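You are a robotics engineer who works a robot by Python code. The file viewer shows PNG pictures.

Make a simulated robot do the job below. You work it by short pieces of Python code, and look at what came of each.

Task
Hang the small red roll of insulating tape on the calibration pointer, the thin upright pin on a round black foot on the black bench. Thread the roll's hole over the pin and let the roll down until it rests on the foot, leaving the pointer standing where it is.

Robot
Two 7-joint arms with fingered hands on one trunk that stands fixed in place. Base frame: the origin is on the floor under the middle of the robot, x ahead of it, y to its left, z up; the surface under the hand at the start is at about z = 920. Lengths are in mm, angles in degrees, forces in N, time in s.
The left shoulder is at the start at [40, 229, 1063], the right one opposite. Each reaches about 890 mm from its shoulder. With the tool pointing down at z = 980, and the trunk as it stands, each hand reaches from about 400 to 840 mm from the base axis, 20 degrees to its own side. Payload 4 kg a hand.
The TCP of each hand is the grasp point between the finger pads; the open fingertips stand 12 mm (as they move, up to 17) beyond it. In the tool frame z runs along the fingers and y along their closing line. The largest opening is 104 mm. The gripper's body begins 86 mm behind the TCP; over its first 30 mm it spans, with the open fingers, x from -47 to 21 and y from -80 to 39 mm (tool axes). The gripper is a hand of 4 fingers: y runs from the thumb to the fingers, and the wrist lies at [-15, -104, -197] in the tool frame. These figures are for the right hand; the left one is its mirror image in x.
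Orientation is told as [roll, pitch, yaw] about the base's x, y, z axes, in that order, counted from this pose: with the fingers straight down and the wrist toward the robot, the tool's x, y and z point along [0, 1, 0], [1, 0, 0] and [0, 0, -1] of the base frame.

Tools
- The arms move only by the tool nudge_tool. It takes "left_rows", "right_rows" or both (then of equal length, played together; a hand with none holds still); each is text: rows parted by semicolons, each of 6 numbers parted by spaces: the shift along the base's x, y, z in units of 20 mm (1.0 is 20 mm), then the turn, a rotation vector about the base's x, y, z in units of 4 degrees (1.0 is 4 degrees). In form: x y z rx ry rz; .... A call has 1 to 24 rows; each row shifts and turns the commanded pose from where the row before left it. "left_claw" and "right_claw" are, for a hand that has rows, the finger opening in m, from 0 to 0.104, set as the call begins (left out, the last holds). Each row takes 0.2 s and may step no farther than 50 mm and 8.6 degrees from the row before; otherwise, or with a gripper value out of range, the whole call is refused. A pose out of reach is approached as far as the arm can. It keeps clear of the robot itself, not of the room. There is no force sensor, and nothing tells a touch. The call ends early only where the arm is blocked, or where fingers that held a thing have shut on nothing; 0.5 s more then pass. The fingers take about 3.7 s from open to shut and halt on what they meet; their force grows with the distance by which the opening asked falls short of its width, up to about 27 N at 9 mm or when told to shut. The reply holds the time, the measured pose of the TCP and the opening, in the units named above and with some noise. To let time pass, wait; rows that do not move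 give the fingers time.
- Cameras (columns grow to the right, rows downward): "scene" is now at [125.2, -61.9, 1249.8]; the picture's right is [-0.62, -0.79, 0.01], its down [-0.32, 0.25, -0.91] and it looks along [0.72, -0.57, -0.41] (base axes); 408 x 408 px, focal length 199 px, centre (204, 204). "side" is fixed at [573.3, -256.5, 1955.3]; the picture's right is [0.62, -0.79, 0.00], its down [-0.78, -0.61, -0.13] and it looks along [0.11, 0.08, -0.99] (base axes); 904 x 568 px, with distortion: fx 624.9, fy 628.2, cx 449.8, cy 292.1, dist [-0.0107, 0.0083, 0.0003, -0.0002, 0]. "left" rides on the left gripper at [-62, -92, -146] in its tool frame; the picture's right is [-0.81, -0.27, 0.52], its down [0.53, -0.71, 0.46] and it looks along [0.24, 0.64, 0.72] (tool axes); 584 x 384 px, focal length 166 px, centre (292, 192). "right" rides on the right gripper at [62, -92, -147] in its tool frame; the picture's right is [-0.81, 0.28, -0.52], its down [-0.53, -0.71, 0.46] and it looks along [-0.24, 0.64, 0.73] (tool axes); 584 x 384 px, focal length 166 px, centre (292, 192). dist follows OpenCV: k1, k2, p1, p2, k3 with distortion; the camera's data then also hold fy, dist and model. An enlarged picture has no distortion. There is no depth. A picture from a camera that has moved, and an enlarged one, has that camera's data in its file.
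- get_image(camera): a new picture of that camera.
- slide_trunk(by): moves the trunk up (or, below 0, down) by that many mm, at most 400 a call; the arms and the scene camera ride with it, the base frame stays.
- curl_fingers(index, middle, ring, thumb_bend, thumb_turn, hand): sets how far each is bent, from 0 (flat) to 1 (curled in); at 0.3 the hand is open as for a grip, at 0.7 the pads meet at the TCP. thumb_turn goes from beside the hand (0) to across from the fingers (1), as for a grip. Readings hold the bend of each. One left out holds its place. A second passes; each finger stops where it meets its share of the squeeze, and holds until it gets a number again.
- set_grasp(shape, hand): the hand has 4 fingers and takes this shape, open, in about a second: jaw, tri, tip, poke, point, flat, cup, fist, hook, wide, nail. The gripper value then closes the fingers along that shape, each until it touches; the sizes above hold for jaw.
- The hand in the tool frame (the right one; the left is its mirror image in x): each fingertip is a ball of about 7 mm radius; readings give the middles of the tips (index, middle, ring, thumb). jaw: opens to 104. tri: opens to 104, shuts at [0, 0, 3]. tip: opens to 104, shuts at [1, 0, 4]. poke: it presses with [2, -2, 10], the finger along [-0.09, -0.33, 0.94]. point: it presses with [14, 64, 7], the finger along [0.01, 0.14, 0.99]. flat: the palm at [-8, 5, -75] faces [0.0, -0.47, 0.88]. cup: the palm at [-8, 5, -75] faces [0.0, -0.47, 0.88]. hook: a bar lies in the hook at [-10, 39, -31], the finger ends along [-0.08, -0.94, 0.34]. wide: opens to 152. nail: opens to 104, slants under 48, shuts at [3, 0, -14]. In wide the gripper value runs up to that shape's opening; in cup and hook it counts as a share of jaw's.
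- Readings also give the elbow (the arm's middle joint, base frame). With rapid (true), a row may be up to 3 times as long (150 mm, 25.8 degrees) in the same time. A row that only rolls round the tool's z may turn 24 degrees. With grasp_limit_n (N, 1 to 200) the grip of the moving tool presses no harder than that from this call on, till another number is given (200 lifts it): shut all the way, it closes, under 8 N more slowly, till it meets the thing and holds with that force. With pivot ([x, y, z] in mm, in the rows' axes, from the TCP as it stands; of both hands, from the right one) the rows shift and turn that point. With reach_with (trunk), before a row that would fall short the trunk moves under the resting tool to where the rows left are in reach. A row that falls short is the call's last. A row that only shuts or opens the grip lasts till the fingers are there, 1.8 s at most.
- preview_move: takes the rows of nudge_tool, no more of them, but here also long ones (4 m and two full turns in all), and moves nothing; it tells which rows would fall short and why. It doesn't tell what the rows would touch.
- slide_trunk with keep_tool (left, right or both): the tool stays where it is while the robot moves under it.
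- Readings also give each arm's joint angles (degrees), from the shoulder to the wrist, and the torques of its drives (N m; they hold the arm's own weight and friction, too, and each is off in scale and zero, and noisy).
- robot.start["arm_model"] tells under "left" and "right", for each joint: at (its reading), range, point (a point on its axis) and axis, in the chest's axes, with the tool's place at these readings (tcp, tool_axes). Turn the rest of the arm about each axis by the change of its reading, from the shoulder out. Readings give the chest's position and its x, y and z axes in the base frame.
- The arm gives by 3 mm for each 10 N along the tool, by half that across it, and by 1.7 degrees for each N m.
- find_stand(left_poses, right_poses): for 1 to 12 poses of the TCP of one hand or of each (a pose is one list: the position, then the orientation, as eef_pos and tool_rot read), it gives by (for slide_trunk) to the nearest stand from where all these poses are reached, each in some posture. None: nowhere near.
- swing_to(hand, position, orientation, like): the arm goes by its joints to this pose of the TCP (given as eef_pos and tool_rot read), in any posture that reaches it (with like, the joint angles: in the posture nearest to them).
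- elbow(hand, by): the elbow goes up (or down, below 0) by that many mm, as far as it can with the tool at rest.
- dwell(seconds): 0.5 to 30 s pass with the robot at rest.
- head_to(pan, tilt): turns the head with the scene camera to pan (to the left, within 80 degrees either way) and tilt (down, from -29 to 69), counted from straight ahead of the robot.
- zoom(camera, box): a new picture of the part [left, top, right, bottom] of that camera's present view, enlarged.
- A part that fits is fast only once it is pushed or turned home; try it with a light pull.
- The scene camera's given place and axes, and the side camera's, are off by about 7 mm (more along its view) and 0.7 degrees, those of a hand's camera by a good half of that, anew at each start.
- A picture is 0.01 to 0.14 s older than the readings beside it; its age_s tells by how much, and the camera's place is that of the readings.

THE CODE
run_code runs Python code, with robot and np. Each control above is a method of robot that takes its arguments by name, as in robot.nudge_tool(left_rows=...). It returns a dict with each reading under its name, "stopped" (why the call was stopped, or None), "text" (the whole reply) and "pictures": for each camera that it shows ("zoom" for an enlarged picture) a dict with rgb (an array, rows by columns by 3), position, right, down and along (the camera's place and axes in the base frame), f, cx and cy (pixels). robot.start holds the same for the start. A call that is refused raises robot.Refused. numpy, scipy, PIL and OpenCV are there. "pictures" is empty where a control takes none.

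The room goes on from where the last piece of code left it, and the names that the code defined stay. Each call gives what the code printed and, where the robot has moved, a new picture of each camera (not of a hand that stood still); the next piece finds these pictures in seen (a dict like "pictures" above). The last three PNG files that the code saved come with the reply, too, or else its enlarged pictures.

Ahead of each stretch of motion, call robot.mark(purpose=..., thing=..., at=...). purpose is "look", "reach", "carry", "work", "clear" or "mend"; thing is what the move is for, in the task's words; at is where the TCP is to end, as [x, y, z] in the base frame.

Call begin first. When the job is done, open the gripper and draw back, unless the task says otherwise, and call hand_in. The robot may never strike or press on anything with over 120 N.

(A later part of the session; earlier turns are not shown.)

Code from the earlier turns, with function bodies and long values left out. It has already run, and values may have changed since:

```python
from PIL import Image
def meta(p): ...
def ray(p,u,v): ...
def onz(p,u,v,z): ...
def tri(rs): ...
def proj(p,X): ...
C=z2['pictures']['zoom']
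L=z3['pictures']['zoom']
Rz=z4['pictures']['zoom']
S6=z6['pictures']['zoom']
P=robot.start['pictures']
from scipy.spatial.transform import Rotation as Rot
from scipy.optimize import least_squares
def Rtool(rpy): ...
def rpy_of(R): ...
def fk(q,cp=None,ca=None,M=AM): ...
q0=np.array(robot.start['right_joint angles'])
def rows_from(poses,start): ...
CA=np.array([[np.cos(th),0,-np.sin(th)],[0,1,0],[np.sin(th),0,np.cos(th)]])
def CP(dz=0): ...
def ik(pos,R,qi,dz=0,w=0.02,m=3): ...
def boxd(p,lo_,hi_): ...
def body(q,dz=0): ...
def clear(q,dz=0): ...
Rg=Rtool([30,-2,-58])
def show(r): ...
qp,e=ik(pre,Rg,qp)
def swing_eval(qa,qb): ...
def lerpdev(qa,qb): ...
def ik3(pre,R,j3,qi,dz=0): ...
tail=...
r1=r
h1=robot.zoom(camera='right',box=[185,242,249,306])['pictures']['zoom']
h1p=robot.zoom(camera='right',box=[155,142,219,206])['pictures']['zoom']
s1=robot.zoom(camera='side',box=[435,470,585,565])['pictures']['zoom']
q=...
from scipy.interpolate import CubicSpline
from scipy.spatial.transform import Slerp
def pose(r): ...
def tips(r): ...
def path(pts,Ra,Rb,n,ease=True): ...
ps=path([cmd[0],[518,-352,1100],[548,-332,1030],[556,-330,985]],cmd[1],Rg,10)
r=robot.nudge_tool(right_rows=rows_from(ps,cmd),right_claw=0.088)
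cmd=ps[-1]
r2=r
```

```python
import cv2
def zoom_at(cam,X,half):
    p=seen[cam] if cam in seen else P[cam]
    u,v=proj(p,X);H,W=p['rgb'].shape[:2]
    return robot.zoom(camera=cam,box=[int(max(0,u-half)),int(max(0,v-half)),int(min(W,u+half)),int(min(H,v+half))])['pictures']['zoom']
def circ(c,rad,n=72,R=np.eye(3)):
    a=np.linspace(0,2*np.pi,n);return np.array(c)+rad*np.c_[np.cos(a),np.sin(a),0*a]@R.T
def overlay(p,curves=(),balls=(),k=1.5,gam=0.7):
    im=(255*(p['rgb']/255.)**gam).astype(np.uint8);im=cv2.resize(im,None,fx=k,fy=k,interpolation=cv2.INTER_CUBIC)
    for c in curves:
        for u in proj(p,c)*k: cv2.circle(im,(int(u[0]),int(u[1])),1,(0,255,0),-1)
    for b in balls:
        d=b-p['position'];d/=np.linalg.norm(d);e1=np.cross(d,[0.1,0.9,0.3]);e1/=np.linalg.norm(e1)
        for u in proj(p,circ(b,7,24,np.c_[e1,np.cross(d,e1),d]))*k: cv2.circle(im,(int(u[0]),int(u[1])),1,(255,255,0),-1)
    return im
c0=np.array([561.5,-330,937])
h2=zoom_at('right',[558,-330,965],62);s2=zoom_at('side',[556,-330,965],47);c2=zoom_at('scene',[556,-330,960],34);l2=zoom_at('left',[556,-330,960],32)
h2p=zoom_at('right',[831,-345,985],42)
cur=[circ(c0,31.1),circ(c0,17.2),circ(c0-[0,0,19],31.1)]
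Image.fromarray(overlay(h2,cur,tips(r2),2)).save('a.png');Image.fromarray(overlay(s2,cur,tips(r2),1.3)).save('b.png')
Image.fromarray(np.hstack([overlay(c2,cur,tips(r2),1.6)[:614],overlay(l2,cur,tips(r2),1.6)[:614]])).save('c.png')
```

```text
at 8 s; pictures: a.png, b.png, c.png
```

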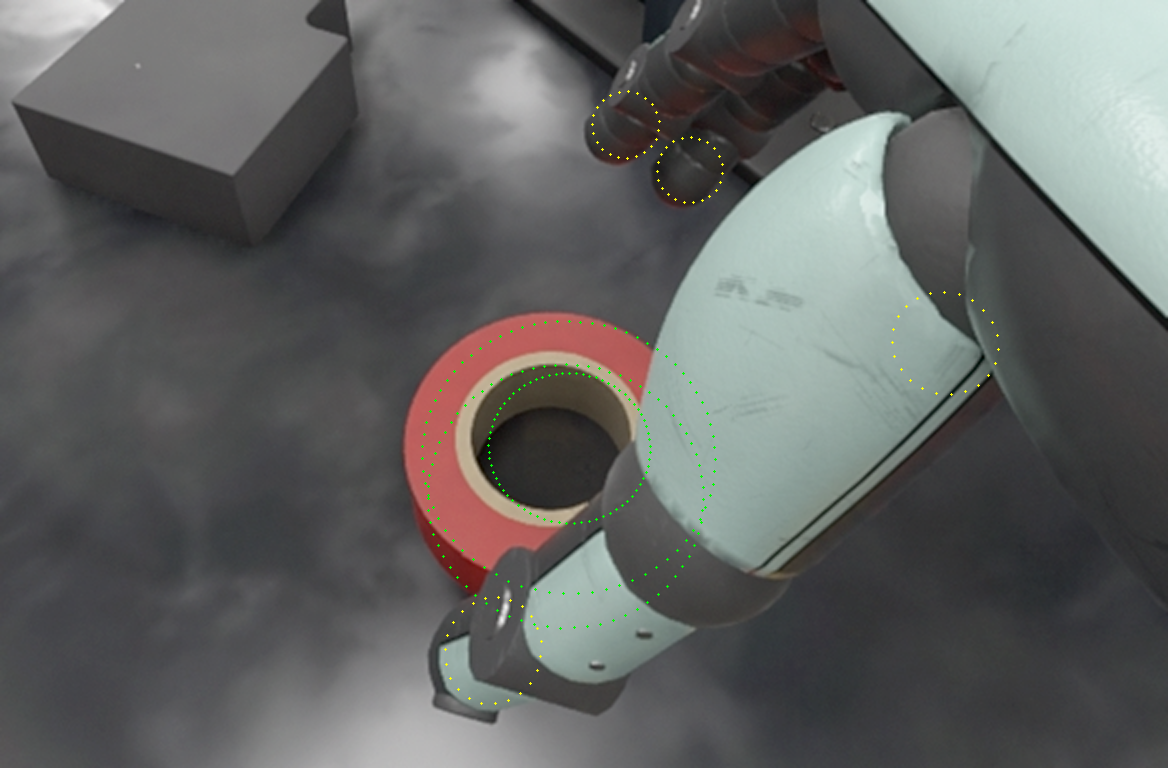

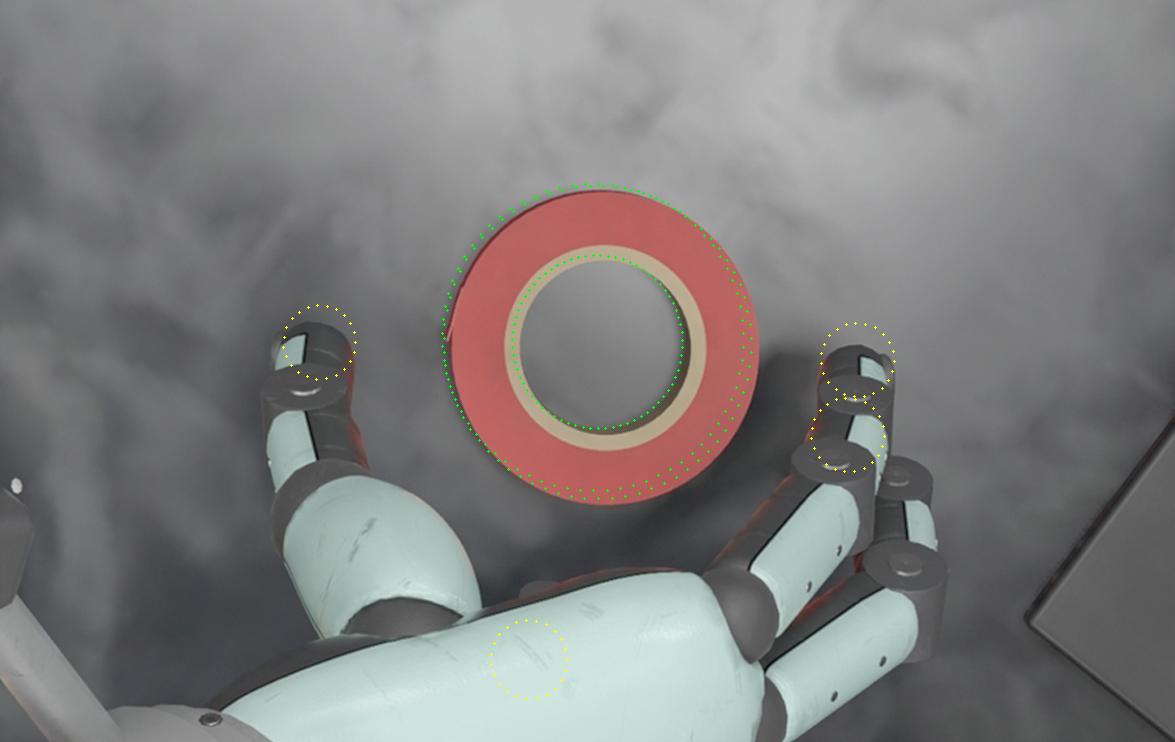

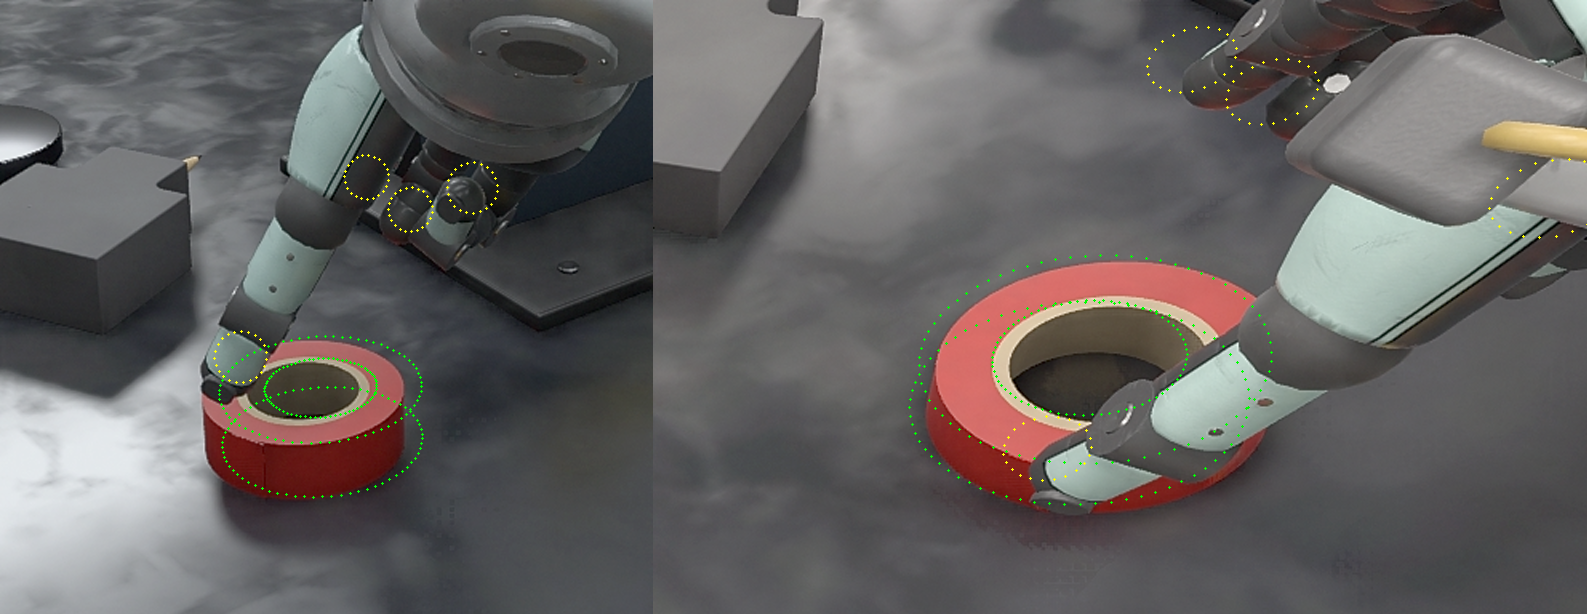

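```python
T2=tips(r2);T1=tips(r1)
obs=[] # cam, pic, target(name or xyz), uv, sigma px
def add(cam,p,X,uv,s): obs.append((cam,p,X,np.array(uv,float),s))
for cam,p,k,offs,ro in (('right',h2,2,{0:(-6,4),1:(-3,3),3:(-12,-2)},(-17,-11)),('side',s2,1.3,{0:(-3,20),3:(-4,17)},(8,6)),
                        ('scene',c2,1.6,{1:(-5,11),2:(-13,13),3:(-8,11)},(-18,3)),('left',l2,1.6,{0:(35,16),3:(30,17)},(17,5))):
    for i,o in offs.items(): add(cam,p,T2[i],proj(p,T2[i])+np.array(o)/k,2.5)
    add(cam,p,'roll',proj(p,c0)+np.array(ro)/k,1.5)
add('side',s1,T1[0],(712,264),4);add('side',s1,T1[3],(134,304),4)
add('right',h1,'roll',(293,184),3);add('right',Rz,'roll',(215.5,312),2);add('left',L,'roll',(390,290),2);add('scene',C,'roll',(288,310),2)
for n,l in (('tip',[('side',S6,(537,222)),('scene',C,(102,23)),('left',L,(157.5,35)),('right',Rz,(393,43)),('right',h1p,(246,74))]),
            ('base',[('side',S6,(428,293)),('scene',C,(116.5,166)),('left',L,(168,137)),('right',Rz,(333,118)),('right',h1p,(326,277))])):
    for cam,p,uv in l: add(cam,p,n,uv,2.5)
cams=['right','side','scene','left']
def corr(p,e):
    M=np.c_[p['right'],p['down'],p['along']];q=dict(p);q['position']=p['position']+M@e[:3]
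    M2=M@Rot.from_rotvec(np.radians(e[3:])).as_matrix();q['right'],q['down'],q['along']=M2.T;return q
def bundle(init):
    names=list(init)
    def f(x):
        E={c:x[6*i:6*i+6] for i,c in enumerate(cams)};X={n:x[24+3*i:27+3*i] for i,n in enumerate(names)}
        res=[(proj(corr(p,E[c]),X[t] if isinstance(t,str) else t)-uv)/s for c,p,t,uv,s in obs]
        for c in cams: res.append(E[c]/(np.array([4,4,7,.45,.45,.45])*(0.6 if c in('left','right') else 1)))
        return np.concatenate(res)
    s=least_squares(f,np.r_[np.zeros(24),np.concatenate([init[n] for n in names])]);x=s.x
    sd=np.sqrt(np.diag(np.linalg.inv(s.jac.T@s.jac)))
    E={c:x[6*i:6*i+6] for i,c in enumerate(cams)};X={n:x[24+3*i:27+3*i] for i,n in enumerate(names)}
    print(E);print(X,sd[24:],'rms',np.sqrt(np.mean(s.fun**2)));return E,X
E,X=bundle(dict(roll=c0,tip=[832,-344,1045.],base=[832,-344,930.]))
c1=X['roll'];cur=[circ(c1,31.1),circ(c1,17.2),circ(c1-[0,0,19],31.1),circ(c1-[0,0,19],17.2)]
Image.fromarray(overlay(corr(h2,E['right']),cur,T2,2)).save('a.png')
Image.fromarray(np.hstack([overlay(corr(c2,E['scene']),cur,T2,1.6)[:614],overlay(corr(h1,E['right']),cur,[],1.6)[:614]])).save('b.png')
tz=c1[2]-19;b=X['base']
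Image.fromarray(overlay(corr(h2p,E['right']),[circ([b[0],b[1],tz],32),circ([b[0],b[1],tz+9],32),np.linspace(b,X['tip'],10)],[],2)).save('c.png')
```

```text
{'right': array([ 1.72,  0.19, -1.4 ,  0.28, -0.09,  0.13]), 'side': array([ 0.34,  3.34, -3.33,  0.41, -0.03, -0.21]), 'scene': array([ 0.76, -1.6 , -0.44,  0.18,  0.23, -0.08]), 'left': array([-1.6 , -2.09,  2.38,  0.06, -0.22, -0.3 ])}
{'roll': array([ 564.87, -329.98,  938.09]), 'tip': array([ 835.15, -344.13, 1047.52]), 'base': array([ 835.93, -343.84,  931.96])} [0.47 0.46 0.99 1.43 0.92 1.67 1.48 0.95 2.11] rms 0.5226963317058142
at 8 s; pictures: a.png, b.png, c.png
```

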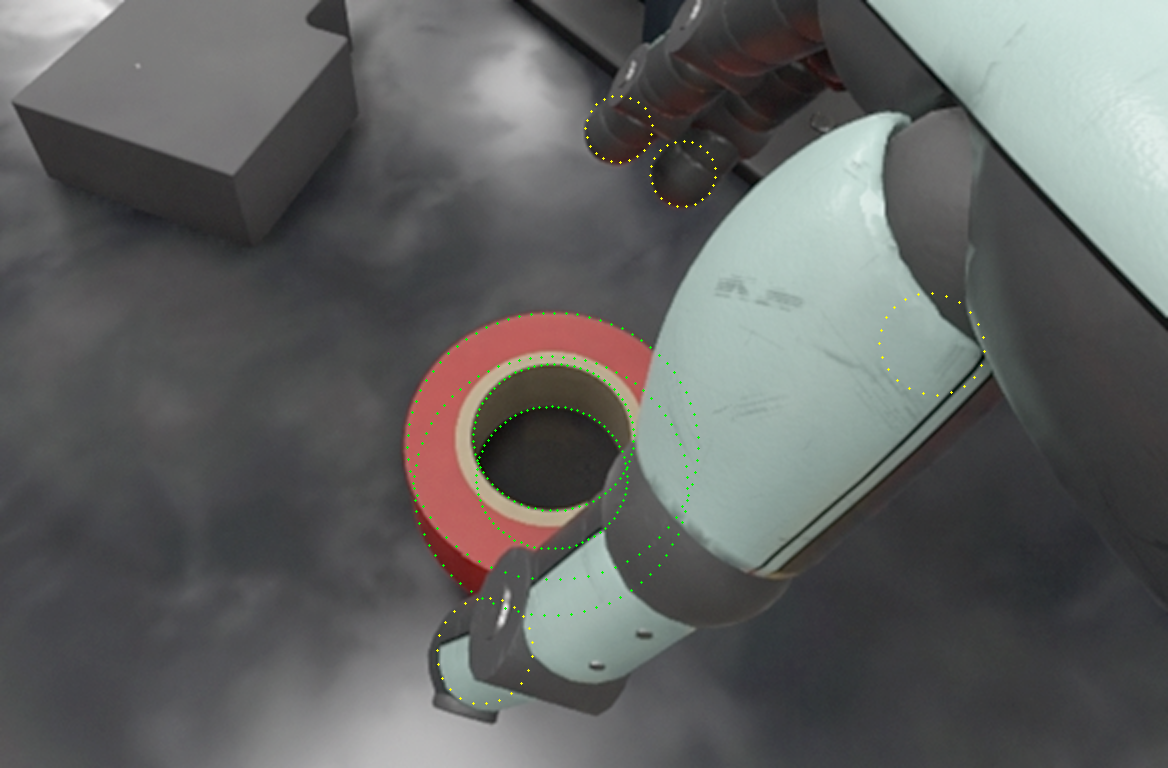

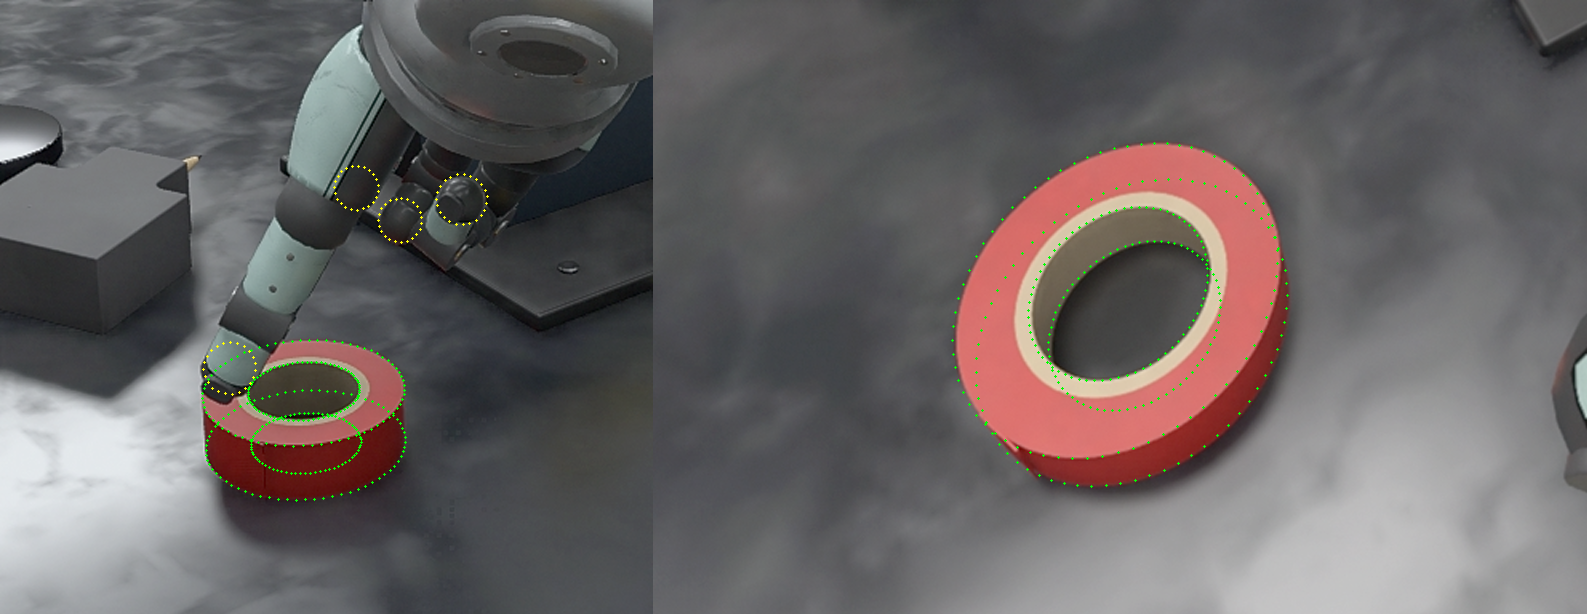

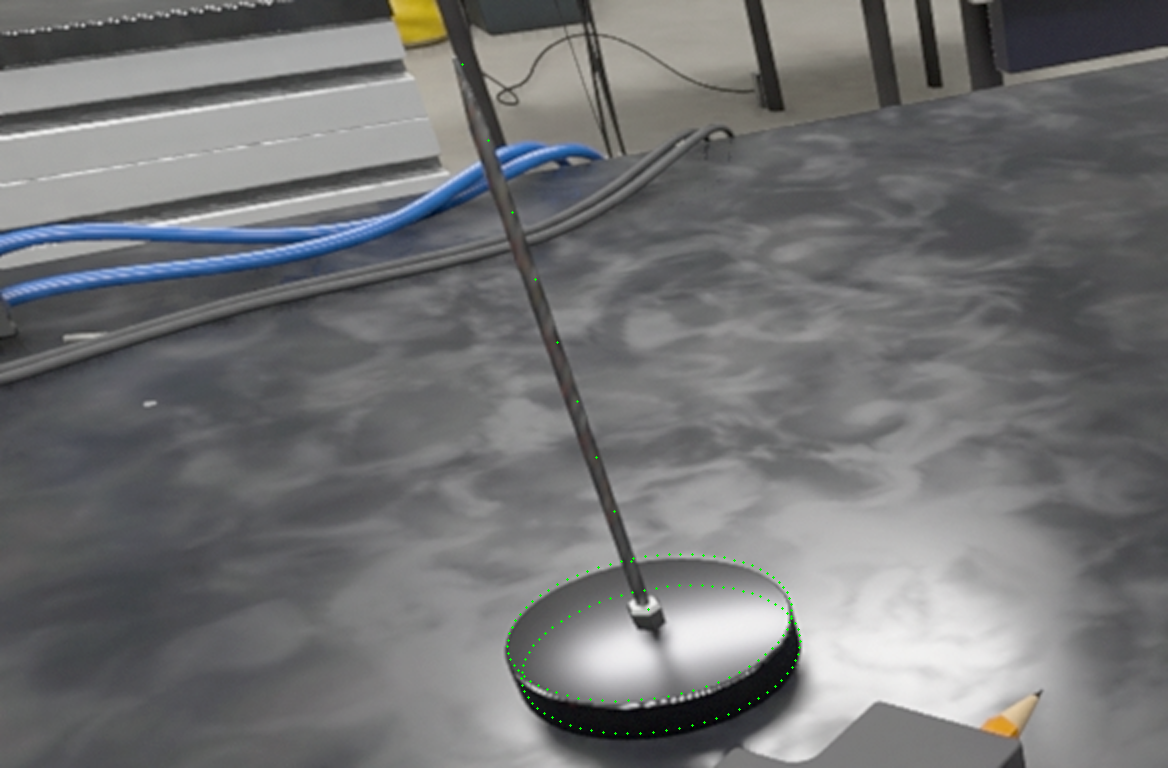

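```python
Rg2=Rtool([29,-2,-58])
ps=path([cmd[0],[561.5,-331.3,962],[562.8,-331.6,937.5]],cmd[1],Rg2,6)
robot.mark(purpose='reach',thing='small red roll of insulating tape',at=[562.8,-331.6,937.5])
r=robot.nudge_tool(right_rows=rows_from(ps,cmd),right_claw=0.075);cmd=ps[-1];show(r);r3=r
print(tips(r),np.linalg.norm((tips(r)-c1)[:,:2],axis=1))
```

```text
{'stopped': None, 't': 9.8, 'right_eef_pos': [564.2, -332.0, 936.3], 'right_tool_rot': [28.9, -1.9, -58.2], 'right_finger_gap': 73.8, 'right_shape': 'tri', 'right_bend': [0.41, 0.41, 0.95, 0.42, 0.99], 'right_fingertips': [[8.3, 44.1, 3.0], [-8.8, 44.5, 4.5], [-24.7, -6.7, -55.4], [0.2, -44.5, 3.0]], 'right_joint angles': [78.9, 67.0, -69.3, 123.7, -135.2, 91.8, -61.8], 'right_joint torques': [12.57, 3.31, 7.77, 0.08, -0.7, -0.1, 0.06], 'right_elbow': [198.1, -536.1, 1042.1], 'chest position': [14.5, 0.2, 1063.0], 'chest axes': [[0.9999, 0.0, -0.0135], [0.0, 1.0, 0.0001], [0.0135, -0.0001, 0.9999]]}
[[ 594.81 -364.83  939.15]
 [ 583.08 -372.94  929.59]
 [ 518.9  -350.78  972.62]
 [ 542.19 -293.42  932.3 ]] [45.94 46.66 50.46 43.03]
at 10 s; pictures: scene, right, side
```

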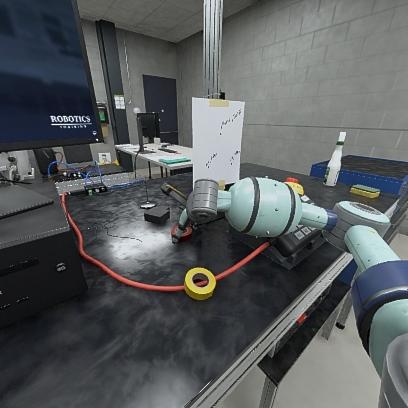

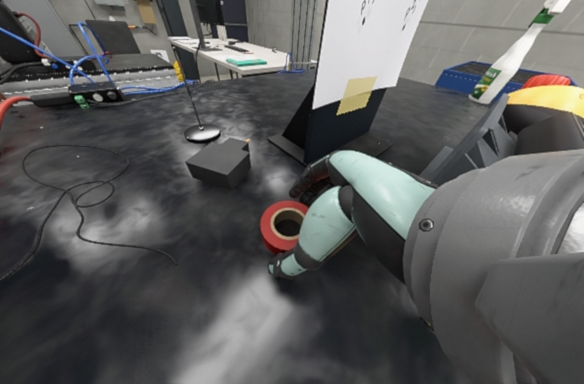

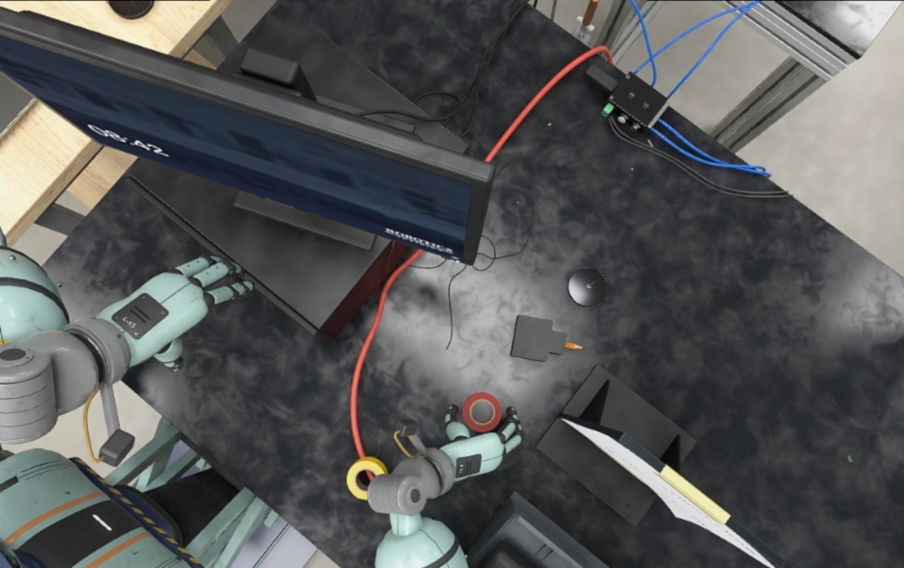

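```python
h3=zoom_at('right',c1,55);s3=zoom_at('side',c1,47);c3=zoom_at('scene',c1,34);l3=zoom_at('left',c1,32)
T3=tips(r3);cur=[circ(c1,31.1),circ(c1,17.2),circ(c1-[0,0,19],31.1)]
Image.fromarray(overlay(corr(h3,E['right']),cur,T3,2)).save('a.png');Image.fromarray(overlay(corr(s3,E['side']),cur,T3,1.3)).save('b.png')
Image.fromarray(np.hstack([overlay(corr(c3,E['scene']),cur,T3,1.6)[:614],overlay(corr(l3,E['left']),cur,T3,1.6)[:614]])).save('c.png')
```

```text
at 10 s; pictures: a.png, b.png, c.png
```

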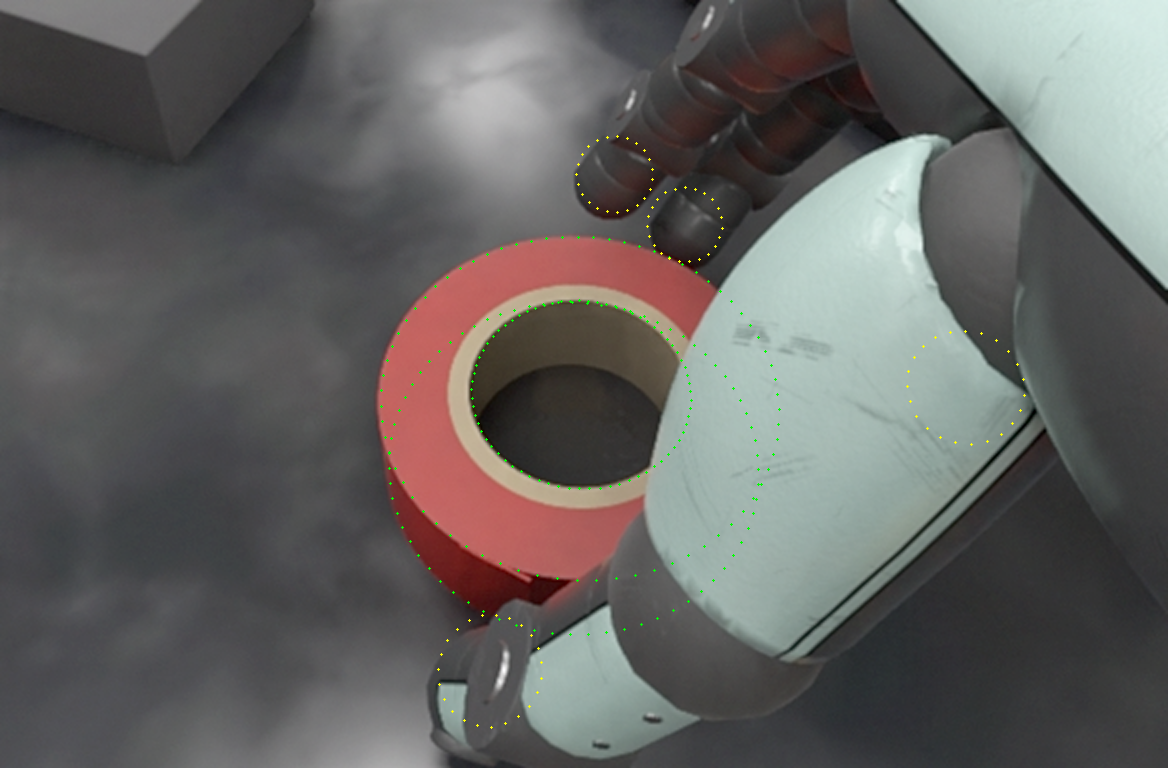

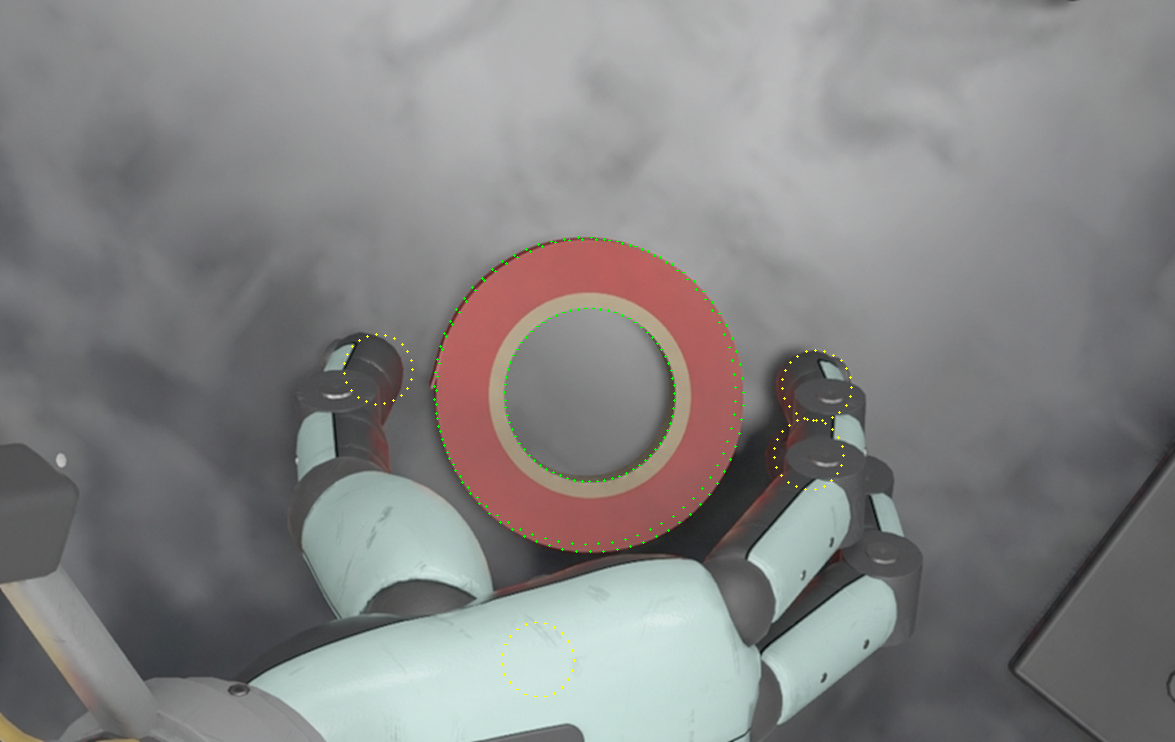

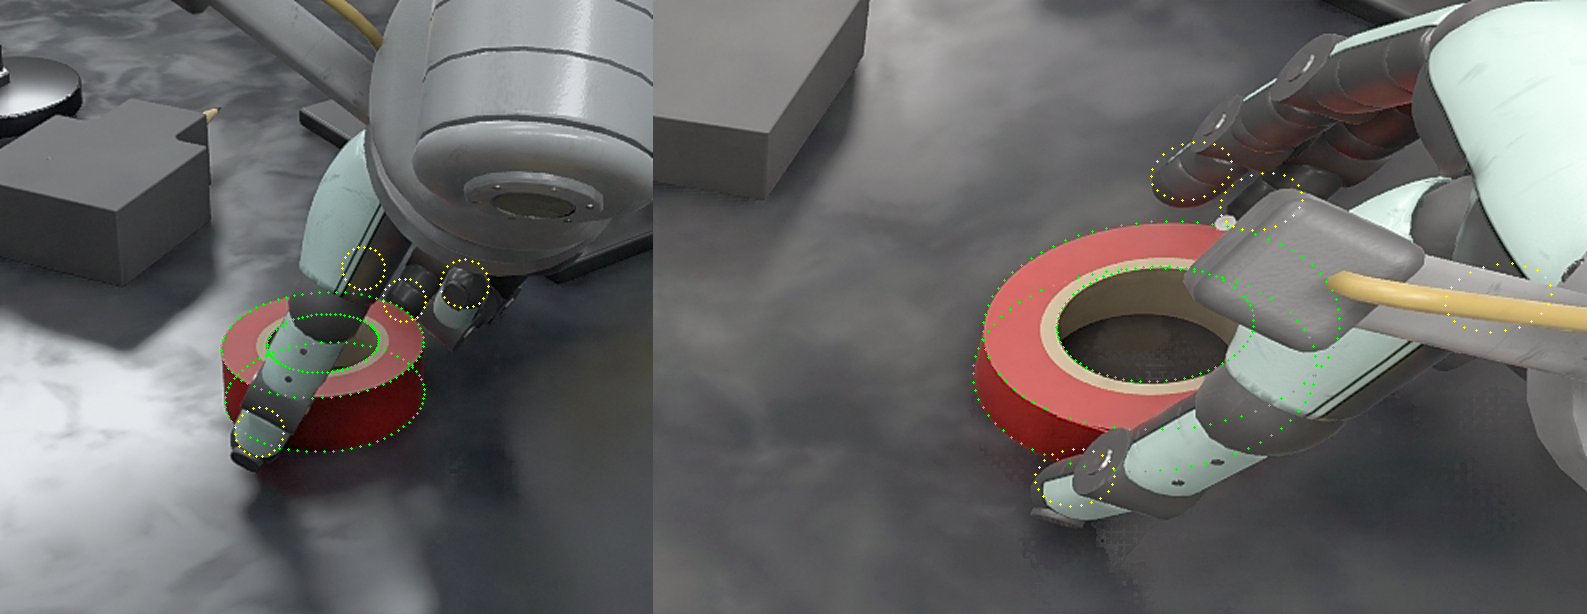

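```python
Rg3=Rtool([27.5,-0.5,-58]);g=(np.array([562.4,-331.0,936.2]),Rg3)
robot.mark(purpose='reach',thing='small red roll of insulating tape',at=g[0].tolist())
r=robot.nudge_tool(right_rows=rows_from([g]*4,cmd),right_claw=0.053,grasp_limit_n=10);cmd=g;show(r);r4=r
T4=tips(r);print(T4,np.linalg.norm((T4-c1)[:,:2],axis=1))
h4=zoom_at('right',c1,55);s4=zoom_at('side',c1,47);c4=zoom_at('scene',c1,34);l4=zoom_at('left',c1,32)
Image.fromarray(overlay(corr(h4,E['right']),cur,T4,2)).save('a.png');Image.fromarray(overlay(corr(s4,E['side']),cur,T4,1.3)).save('b.png')
Image.fromarray(np.hstack([overlay(corr(c4,E['scene']),cur,T4,1.6)[:614],overlay(corr(l4,E['left']),cur,T4,1.6)[:614]])).save('c.png')
```

```text
{'stopped': None, 't': 11.1, 'right_eef_pos': [562.2, -330.9, 936.0], 'right_tool_rot': [27.4, -0.7, -58.2], 'right_finger_gap': 55.1, 'right_shape': 'tri', 'right_bend': [0.48, 0.49, 0.98, 0.49, 1.0], 'right_fingertips': [[9.2, 34.6, 3.8], [-9.7, 35.2, 3.2], [-25.2, -7.7, -59.8], [0.2, -37.0, 3.2]], 'right_joint angles': [79.4, 66.4, -69.1, 122.5, -133.2, 92.7, -62.9], 'right_joint torques': [11.89, 2.25, 7.56, -0.09, -0.65, -0.2, 0.07], 'right_elbow': [201.9, -533.2, 1044.8], 'chest position': [14.5, 0.3, 1063.0], 'chest axes': [[0.9999, 0.0, -0.0135], [0.0, 1.0, 0.0], [0.0135, 0.0, 0.9999]]}
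[[ 588.85 -355.07  937.28]
 [ 574.73 -364.65  929.13]
 [ 515.47 -350.22  977.4 ]
 [ 544.12 -298.62  932.8 ]] [34.71 36.04 53.39 37.61]
at 11 s; pictures: scene, right, side, a.png, b.png, c.png
```

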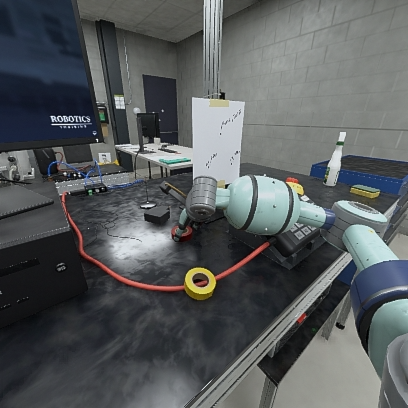

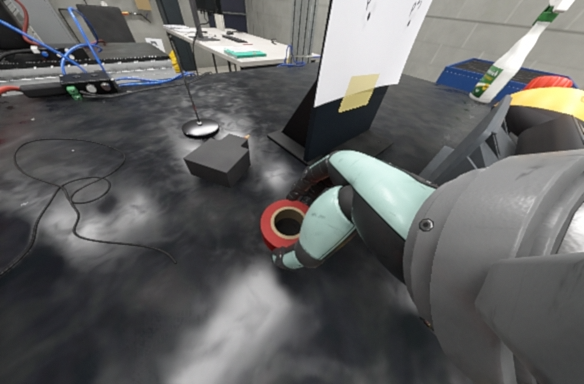

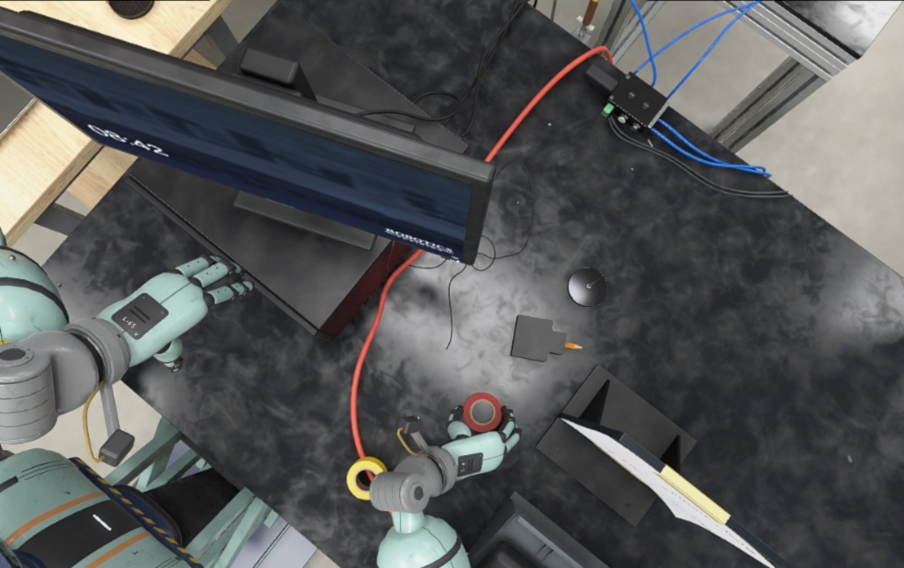

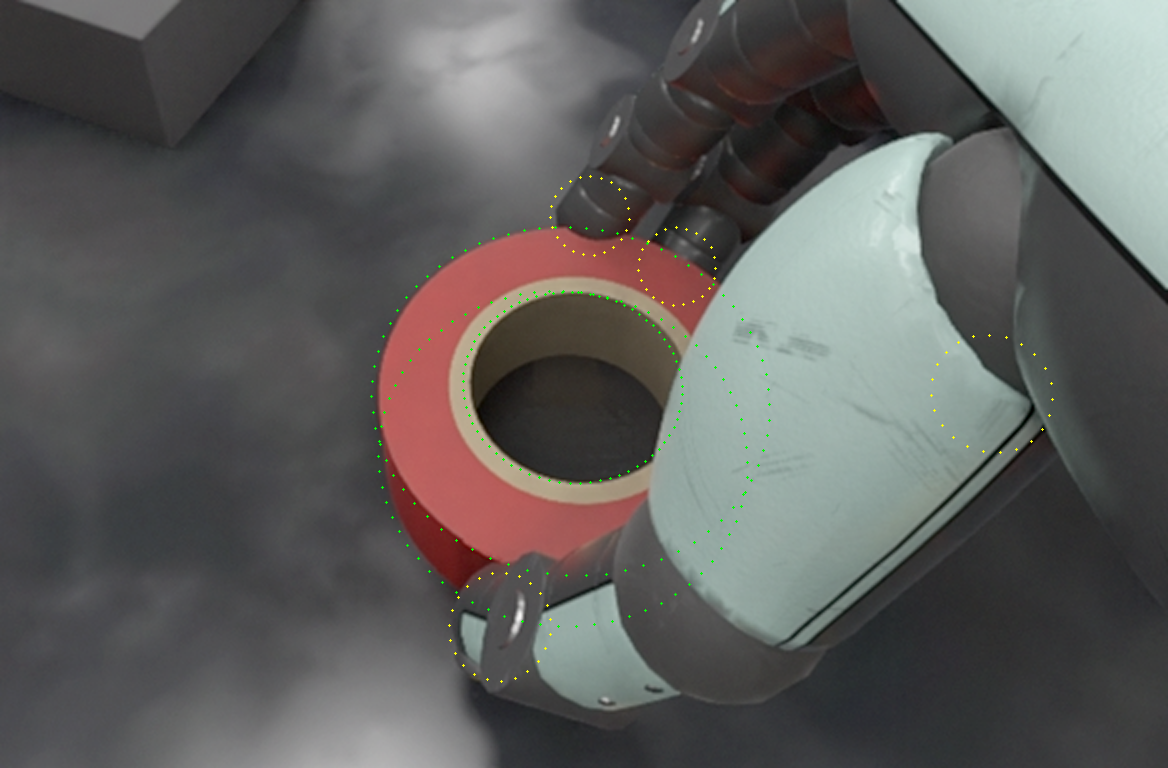

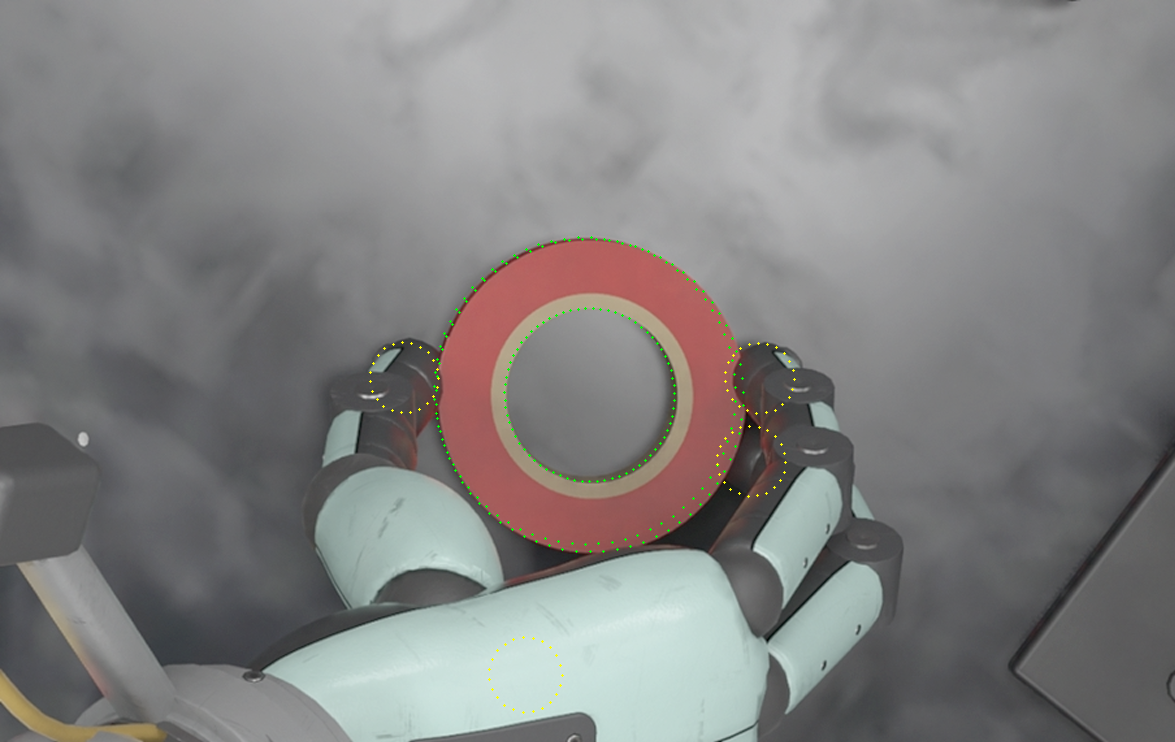

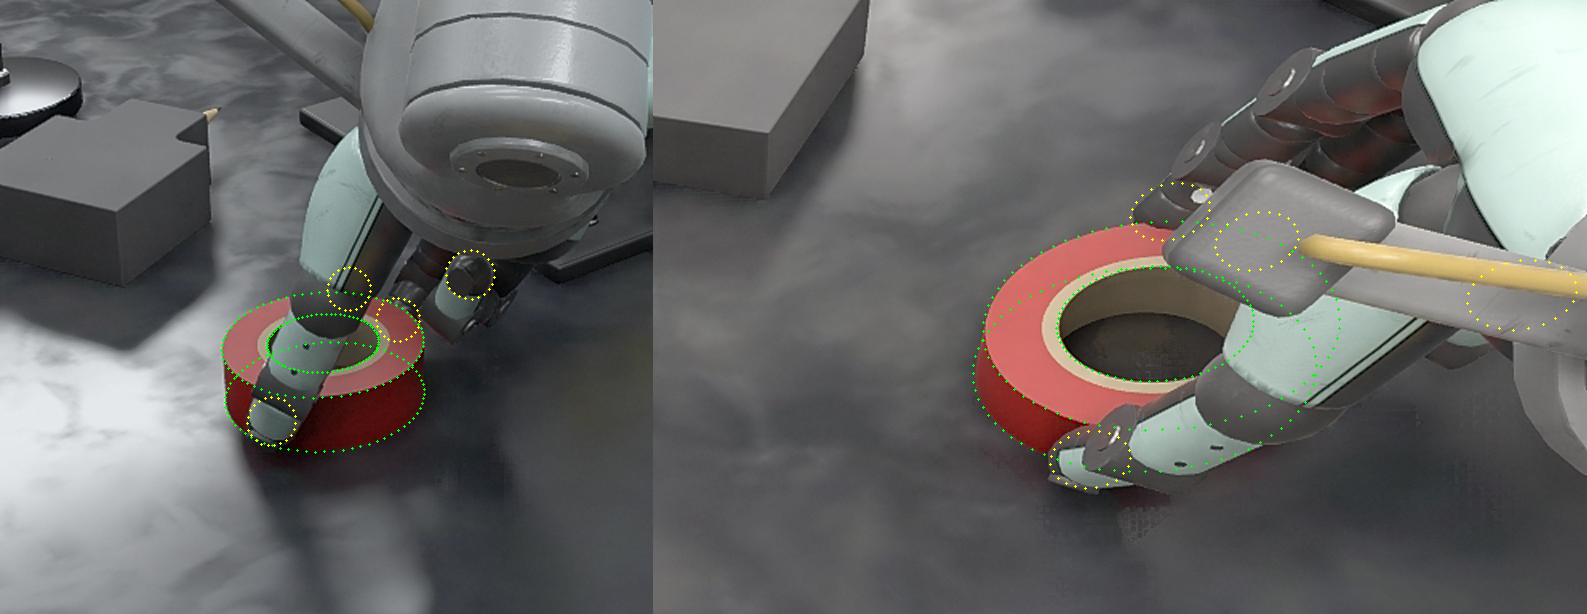

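```python
p4,R4=pose(r4)
c_t=R4.T@(c1+[0.2,-0.4,0]-p4);n_t=R4.T@[0,0,1];print(c_t,n_t)
robot.mark(purpose='carry',thing='small red roll of insulating tape',at=[564,-331,1046])
r=robot.slide_trunk(by=110);show(r);r5=r
def body(q,dz=0):
    p,R,J=fk(q,CP(dz),CA)
    B=[('upper',J[1]+(J[3]-J[1])*s,60) for s in np.linspace(.3,1,6)]+[('fore',J[3]+(J[5]-J[3])*s,rr) for s,rr in ((0,60),(.2,45),(.4,45),(.55,60),(.65,63),(.72,62),(.85,45),(1,52))]
    for n,t,r in (('flange',[-15,-70,-154],42),('back',[-13,-25,-115],38),('knuck',[-13,20,-90],36),('ring',[-30,25,-35],16),('mid',[-12,55,-40],12),('cam',[64,-98,-155],30),('thumb',[5,-50,-60],18)):
        B.append((n,p+R@t,r))
    return B
p5=pose(r)[0]
for yaw in (-58,-63):
    Re=Rtool([27.5,-0.5,yaw]);end=np.array([835.5,-344,0])-Re@c_t;end[2]=1081
    ps=path([p5,[620,-308,1056],[690,-306,1072],[760,-326,1081],end],Rg3,Re,12)
    q=np.array(r['right_joint angles'])
    for pp,RR in ps:
        q,e=ik(pp,RR,q,110);c=clear(q,110);print(pp.round(),q.round(),round(e,1),c['sign'],c['mon'],c['phone'])
    q,e=ik(end-[0,0,137],Re,q,110);print(q.round(),e,clear(q,110))
    print(robot.preview_move(right_rows=rows_from(ps+[(end-[0,0,138],Re)],(p5,Rg3)))['text'])
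```

```text
[ 3.36  1.1  -0.59] [ 0.46  0.01 -0.89]
{'stopped': None, 't': 12.9, 'right_eef_pos': [562.6, -331.4, 1044.3], 'right_tool_rot': [27.4, -0.6, -58.2], 'right_finger_gap': 55.2, 'right_shape': 'tri', 'right_bend': [0.49, 0.49, 1.0, 0.5, 1.0], 'right_fingertips': [[9.2, 34.6, 3.8], [-9.5, 34.1, 3.5], [-25.2, -4.0, -66.2], [0.2, -37.0, 3.2]], 'right_joint angles': [80.5, 66.8, -70.8, 122.8, -133.1, 92.1, -62.3], 'right_joint torques': [12.98, 2.51, 8.27, 0.0, -0.69, -0.13, 0.06], 'right_elbow': [204.3, -535.4, 1160.4], 'chest position': [15.5, -1.1, 1172.9], 'chest axes': [[0.9999, 0.0, -0.014], [0.0, 1.0, 0.0002], [0.014, -0.0002, 0.9999]]}
[ 574. -326. 1046.] [  81.   65.  -71.  121. -133.   92.  -63.] 0.0 (43, 'mid') (164, 'cam') (75, 'knuck')
[ 591. -318. 1050.] [  82.   62.  -71.  117. -134.   92.  -64.] 0.0 (38, 'mid') (146, 'cam') (89, 'knuck')
[ 612. -310. 1054.] [  83.   58.  -71.  113. -134.   92.  -65.] 0.0 (40, 'mid') (123, 'cam') (102, 'fore')
[ 638. -305. 1060.] [  84.   54.  -72.  107. -134.   91.  -67.] 0.0 (40, 'knuck') (97, 'cam') (105, 'fore')
[ 667. -303. 1067.] [  85.   51.  -72.  100. -135.   90.  -70.] 0.0 (40, 'knuck') (69, 'cam') (101, 'fore')
[ 696. -307. 1073.] [  86.   47.  -72.   92. -135.   87.  -73.] 0.0 (36, 'knuck') (44, 'cam') (96, 'fore')
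[ 726. -315. 1078.] [  87.   44.  -72.   84. -135.   84.  -77.] 0.0 (39, 'knuck') (28, 'cam') (90, 'fore')
[ 753. -324. 1081.] [  88.   41.  -72.   75. -135.   81.  -82.] 0.0 (50, 'knuck') (25, 'cam') (86, 'fore')
[ 779. -332. 1082.] [  89.   37.  -72.   66. -135.   77.  -86.] 0.0 (52, 'fore') (33, 'cam') (86, 'fore')
[ 802. -337. 1082.] [  90.   33.  -72.   57. -134.   74.  -90.] 0.0 (44, 'fore') (38, 'cam') (91, 'fore')
[ 820. -342. 1081.] [  91.   29.  -72.   47. -134.   70.  -94.] 0.0 (41, 'fore') (44, 'cam') (100, 'fore')
[ 833. -345. 1081.] [  92.   25.  -72.   40. -133.   67.  -97.] 0.0 (42, 'fore') (50, 'cam') (112, 'fore')
[  80.   26.  -74.   41. -138.   57.  -89.] 0.0026749855649070846 {'sign': (41, 'fore'), 'mon': (76, 'cam'), 'phone': (64, 'fore'), 'box': (42, 'thumb'), 'pc': (111, 'cam'), 'bench': (27, 'ring'), 'phone2': (84, 'fore')}
every row is in reach
right fingertips at the last pose, as now bent (base frame): [[859.0, -368.0, 945.0], [845.0, -376.0, 937.0], [785.0, -368.0, 991.0], [814.0, -313.0, 941.0]]
[ 574. -326. 1046.] [  81.   65.  -71.  121. -133.   92.  -63.] 0.0 (43, 'mid') (164, 'cam') (75, 'knuck')
[ 591. -318. 1050.] [  82.   62.  -71.  117. -134.   93.  -63.] 0.0 (38, 'mid') (145, 'cam') (89, 'knuck')
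[ 612. -310. 1054.] [  83.   58.  -71.  113. -134.   93.  -64.] 0.0 (40, 'mid') (122, 'cam') (102, 'fore')
[ 638. -305. 1060.] [  84.   54.  -72.  107. -135.   93.  -66.] 0.0 (41, 'knuck') (95, 'cam') (106, 'fore')
[ 667. -303. 1067.] [  85.   50.  -72.  100. -135.   91.  -68.] 0.0 (41, 'knuck') (66, 'cam') (100, 'fore')
[ 696. -307. 1073.] [  86.   47.  -72.   92. -136.   89.  -71.] 0.0 (38, 'knuck') (40, 'cam') (94, 'fore')
[ 726. -315. 1078.] [  87.   43.  -73.   83. -136.   86.  -75.] 0.0 (39, 'knuck') (22, 'cam') (88, 'fore')
[ 753. -324. 1081.] [  88.   40.  -73.   75. -136.   83.  -78.] 0.0 (50, 'knuck') (21, 'cam') (85, 'fore')
[ 779. -331. 1082.] [  89.   36.  -73.   65. -136.   80.  -82.] 0.0 (58, 'fore') (28, 'cam') (87, 'fore')
[ 802. -337. 1082.] [  90.   32.  -73.   56. -136.   76.  -85.] 0.0 (52, 'fore') (33, 'cam') (94, 'fore')
[ 820. -341. 1081.] [  91.   27.  -73.   46. -136.   73.  -89.] 0.0 (51, 'fore') (41, 'cam') (105, 'fore')
[ 833. -344. 1081.] [  92.   24.  -73.   38. -136.   70.  -92.] 0.0 (53, 'fore') (48, 'cam') (119, 'fore')
[  80.   24.  -75.   39. -140.   60.  -84.] 0.002579039791026557 {'sign': (52, 'fore'), 'mon': (73, 'fore'), 'phone': (72, 'fore'), 'box': (40, 'ring'), 'pc': (105, 'cam'), 'bench': (27, 'ring'), 'phone2': (91, 'fore')}
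every row is in reach
right fingertips at the last pose, as now bent (base frame): [[857.0, -370.0, 945.0], [842.0, -377.0, 937.0], [783.0, -364.0, 991.0], [817.0, -311.0, 941.0]]
at 13 s; pictures: scene, right, left, side
```

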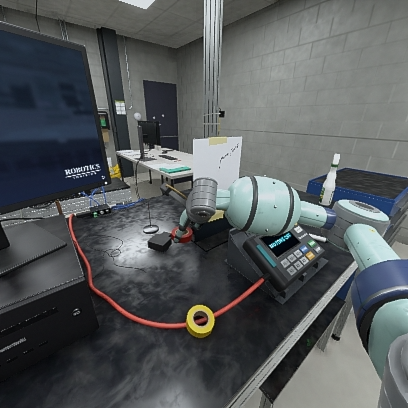

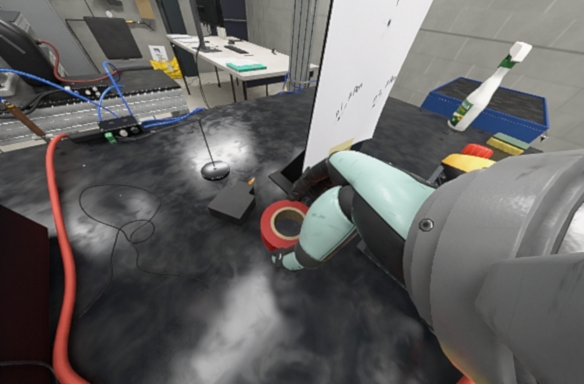

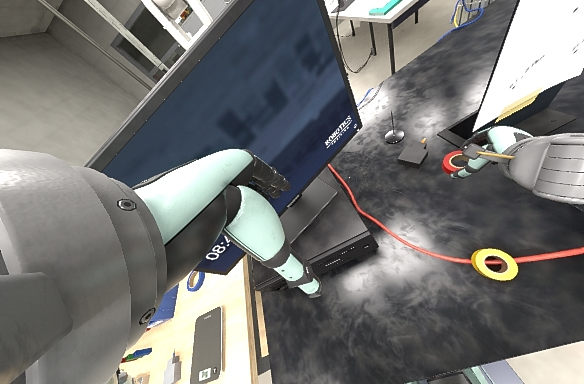

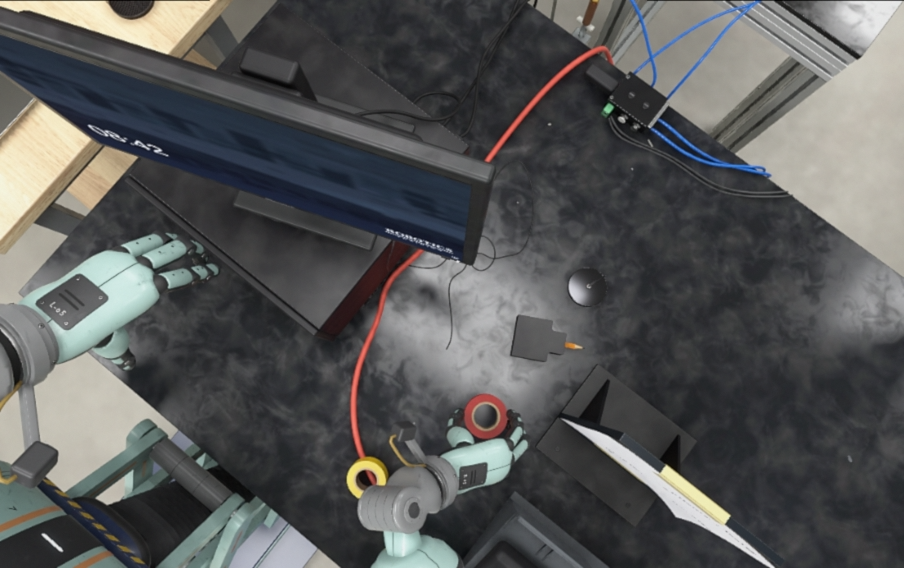

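```python
end=np.array([835.5,-344,0])-Rg3@c_t;end[2]=1081
ps=path([p5,[620,-309,1056],[690,-311,1072],[757,-333,1081],end],Rg3,Rg3,14)
q=np.array(r5['right_joint angles']);mins=[]
for pp,RR in ps:
    q,e=ik(pp,RR,q,110);c=clear(q,110);mins.append((c['sign'][0],c['mon'][0]))
print(np.min(mins,axis=0))
assert np.min(mins)>25
robot.mark(purpose='carry',thing='small red roll of insulating tape',at=end.round(1).tolist())
r=robot.nudge_tool(right_rows=rows_from(ps,(p5,Rg3)));cmd=ps[-1];show(r);r6=r
```

```text
[31 32]
{'stopped': None, 't': 16.2, 'right_eef_pos': [833.9, -344.3, 1080.8], 'right_tool_rot': [27.2, -0.3, -58.0], 'right_finger_gap': 55.2, 'right_shape': 'tri', 'right_bend': [0.49, 0.49, 1.0, 0.5, 1.0], 'right_fingertips': [[9.2, 34.6, 3.8], [-9.5, 34.1, 3.5], [-25.2, -4.0, -66.2], [0.2, -37.0, 3.2]], 'right_joint angles': [92.1, 24.8, -72.1, 38.4, -132.9, 67.5, -97.8], 'right_joint torques': [22.39, 0.56, 4.23, 2.47, -0.55, -0.55, 0.1], 'right_elbow': [363.4, -346.1, 1192.8], 'chest position': [15.5, -0.9, 1172.8], 'chest axes': [[0.9999, 0.0001, -0.0139], [-0.0001, 1.0, 0.0], [0.0139, 0.0, 0.9999]]}
at 16 s; pictures: scene, right, side
```

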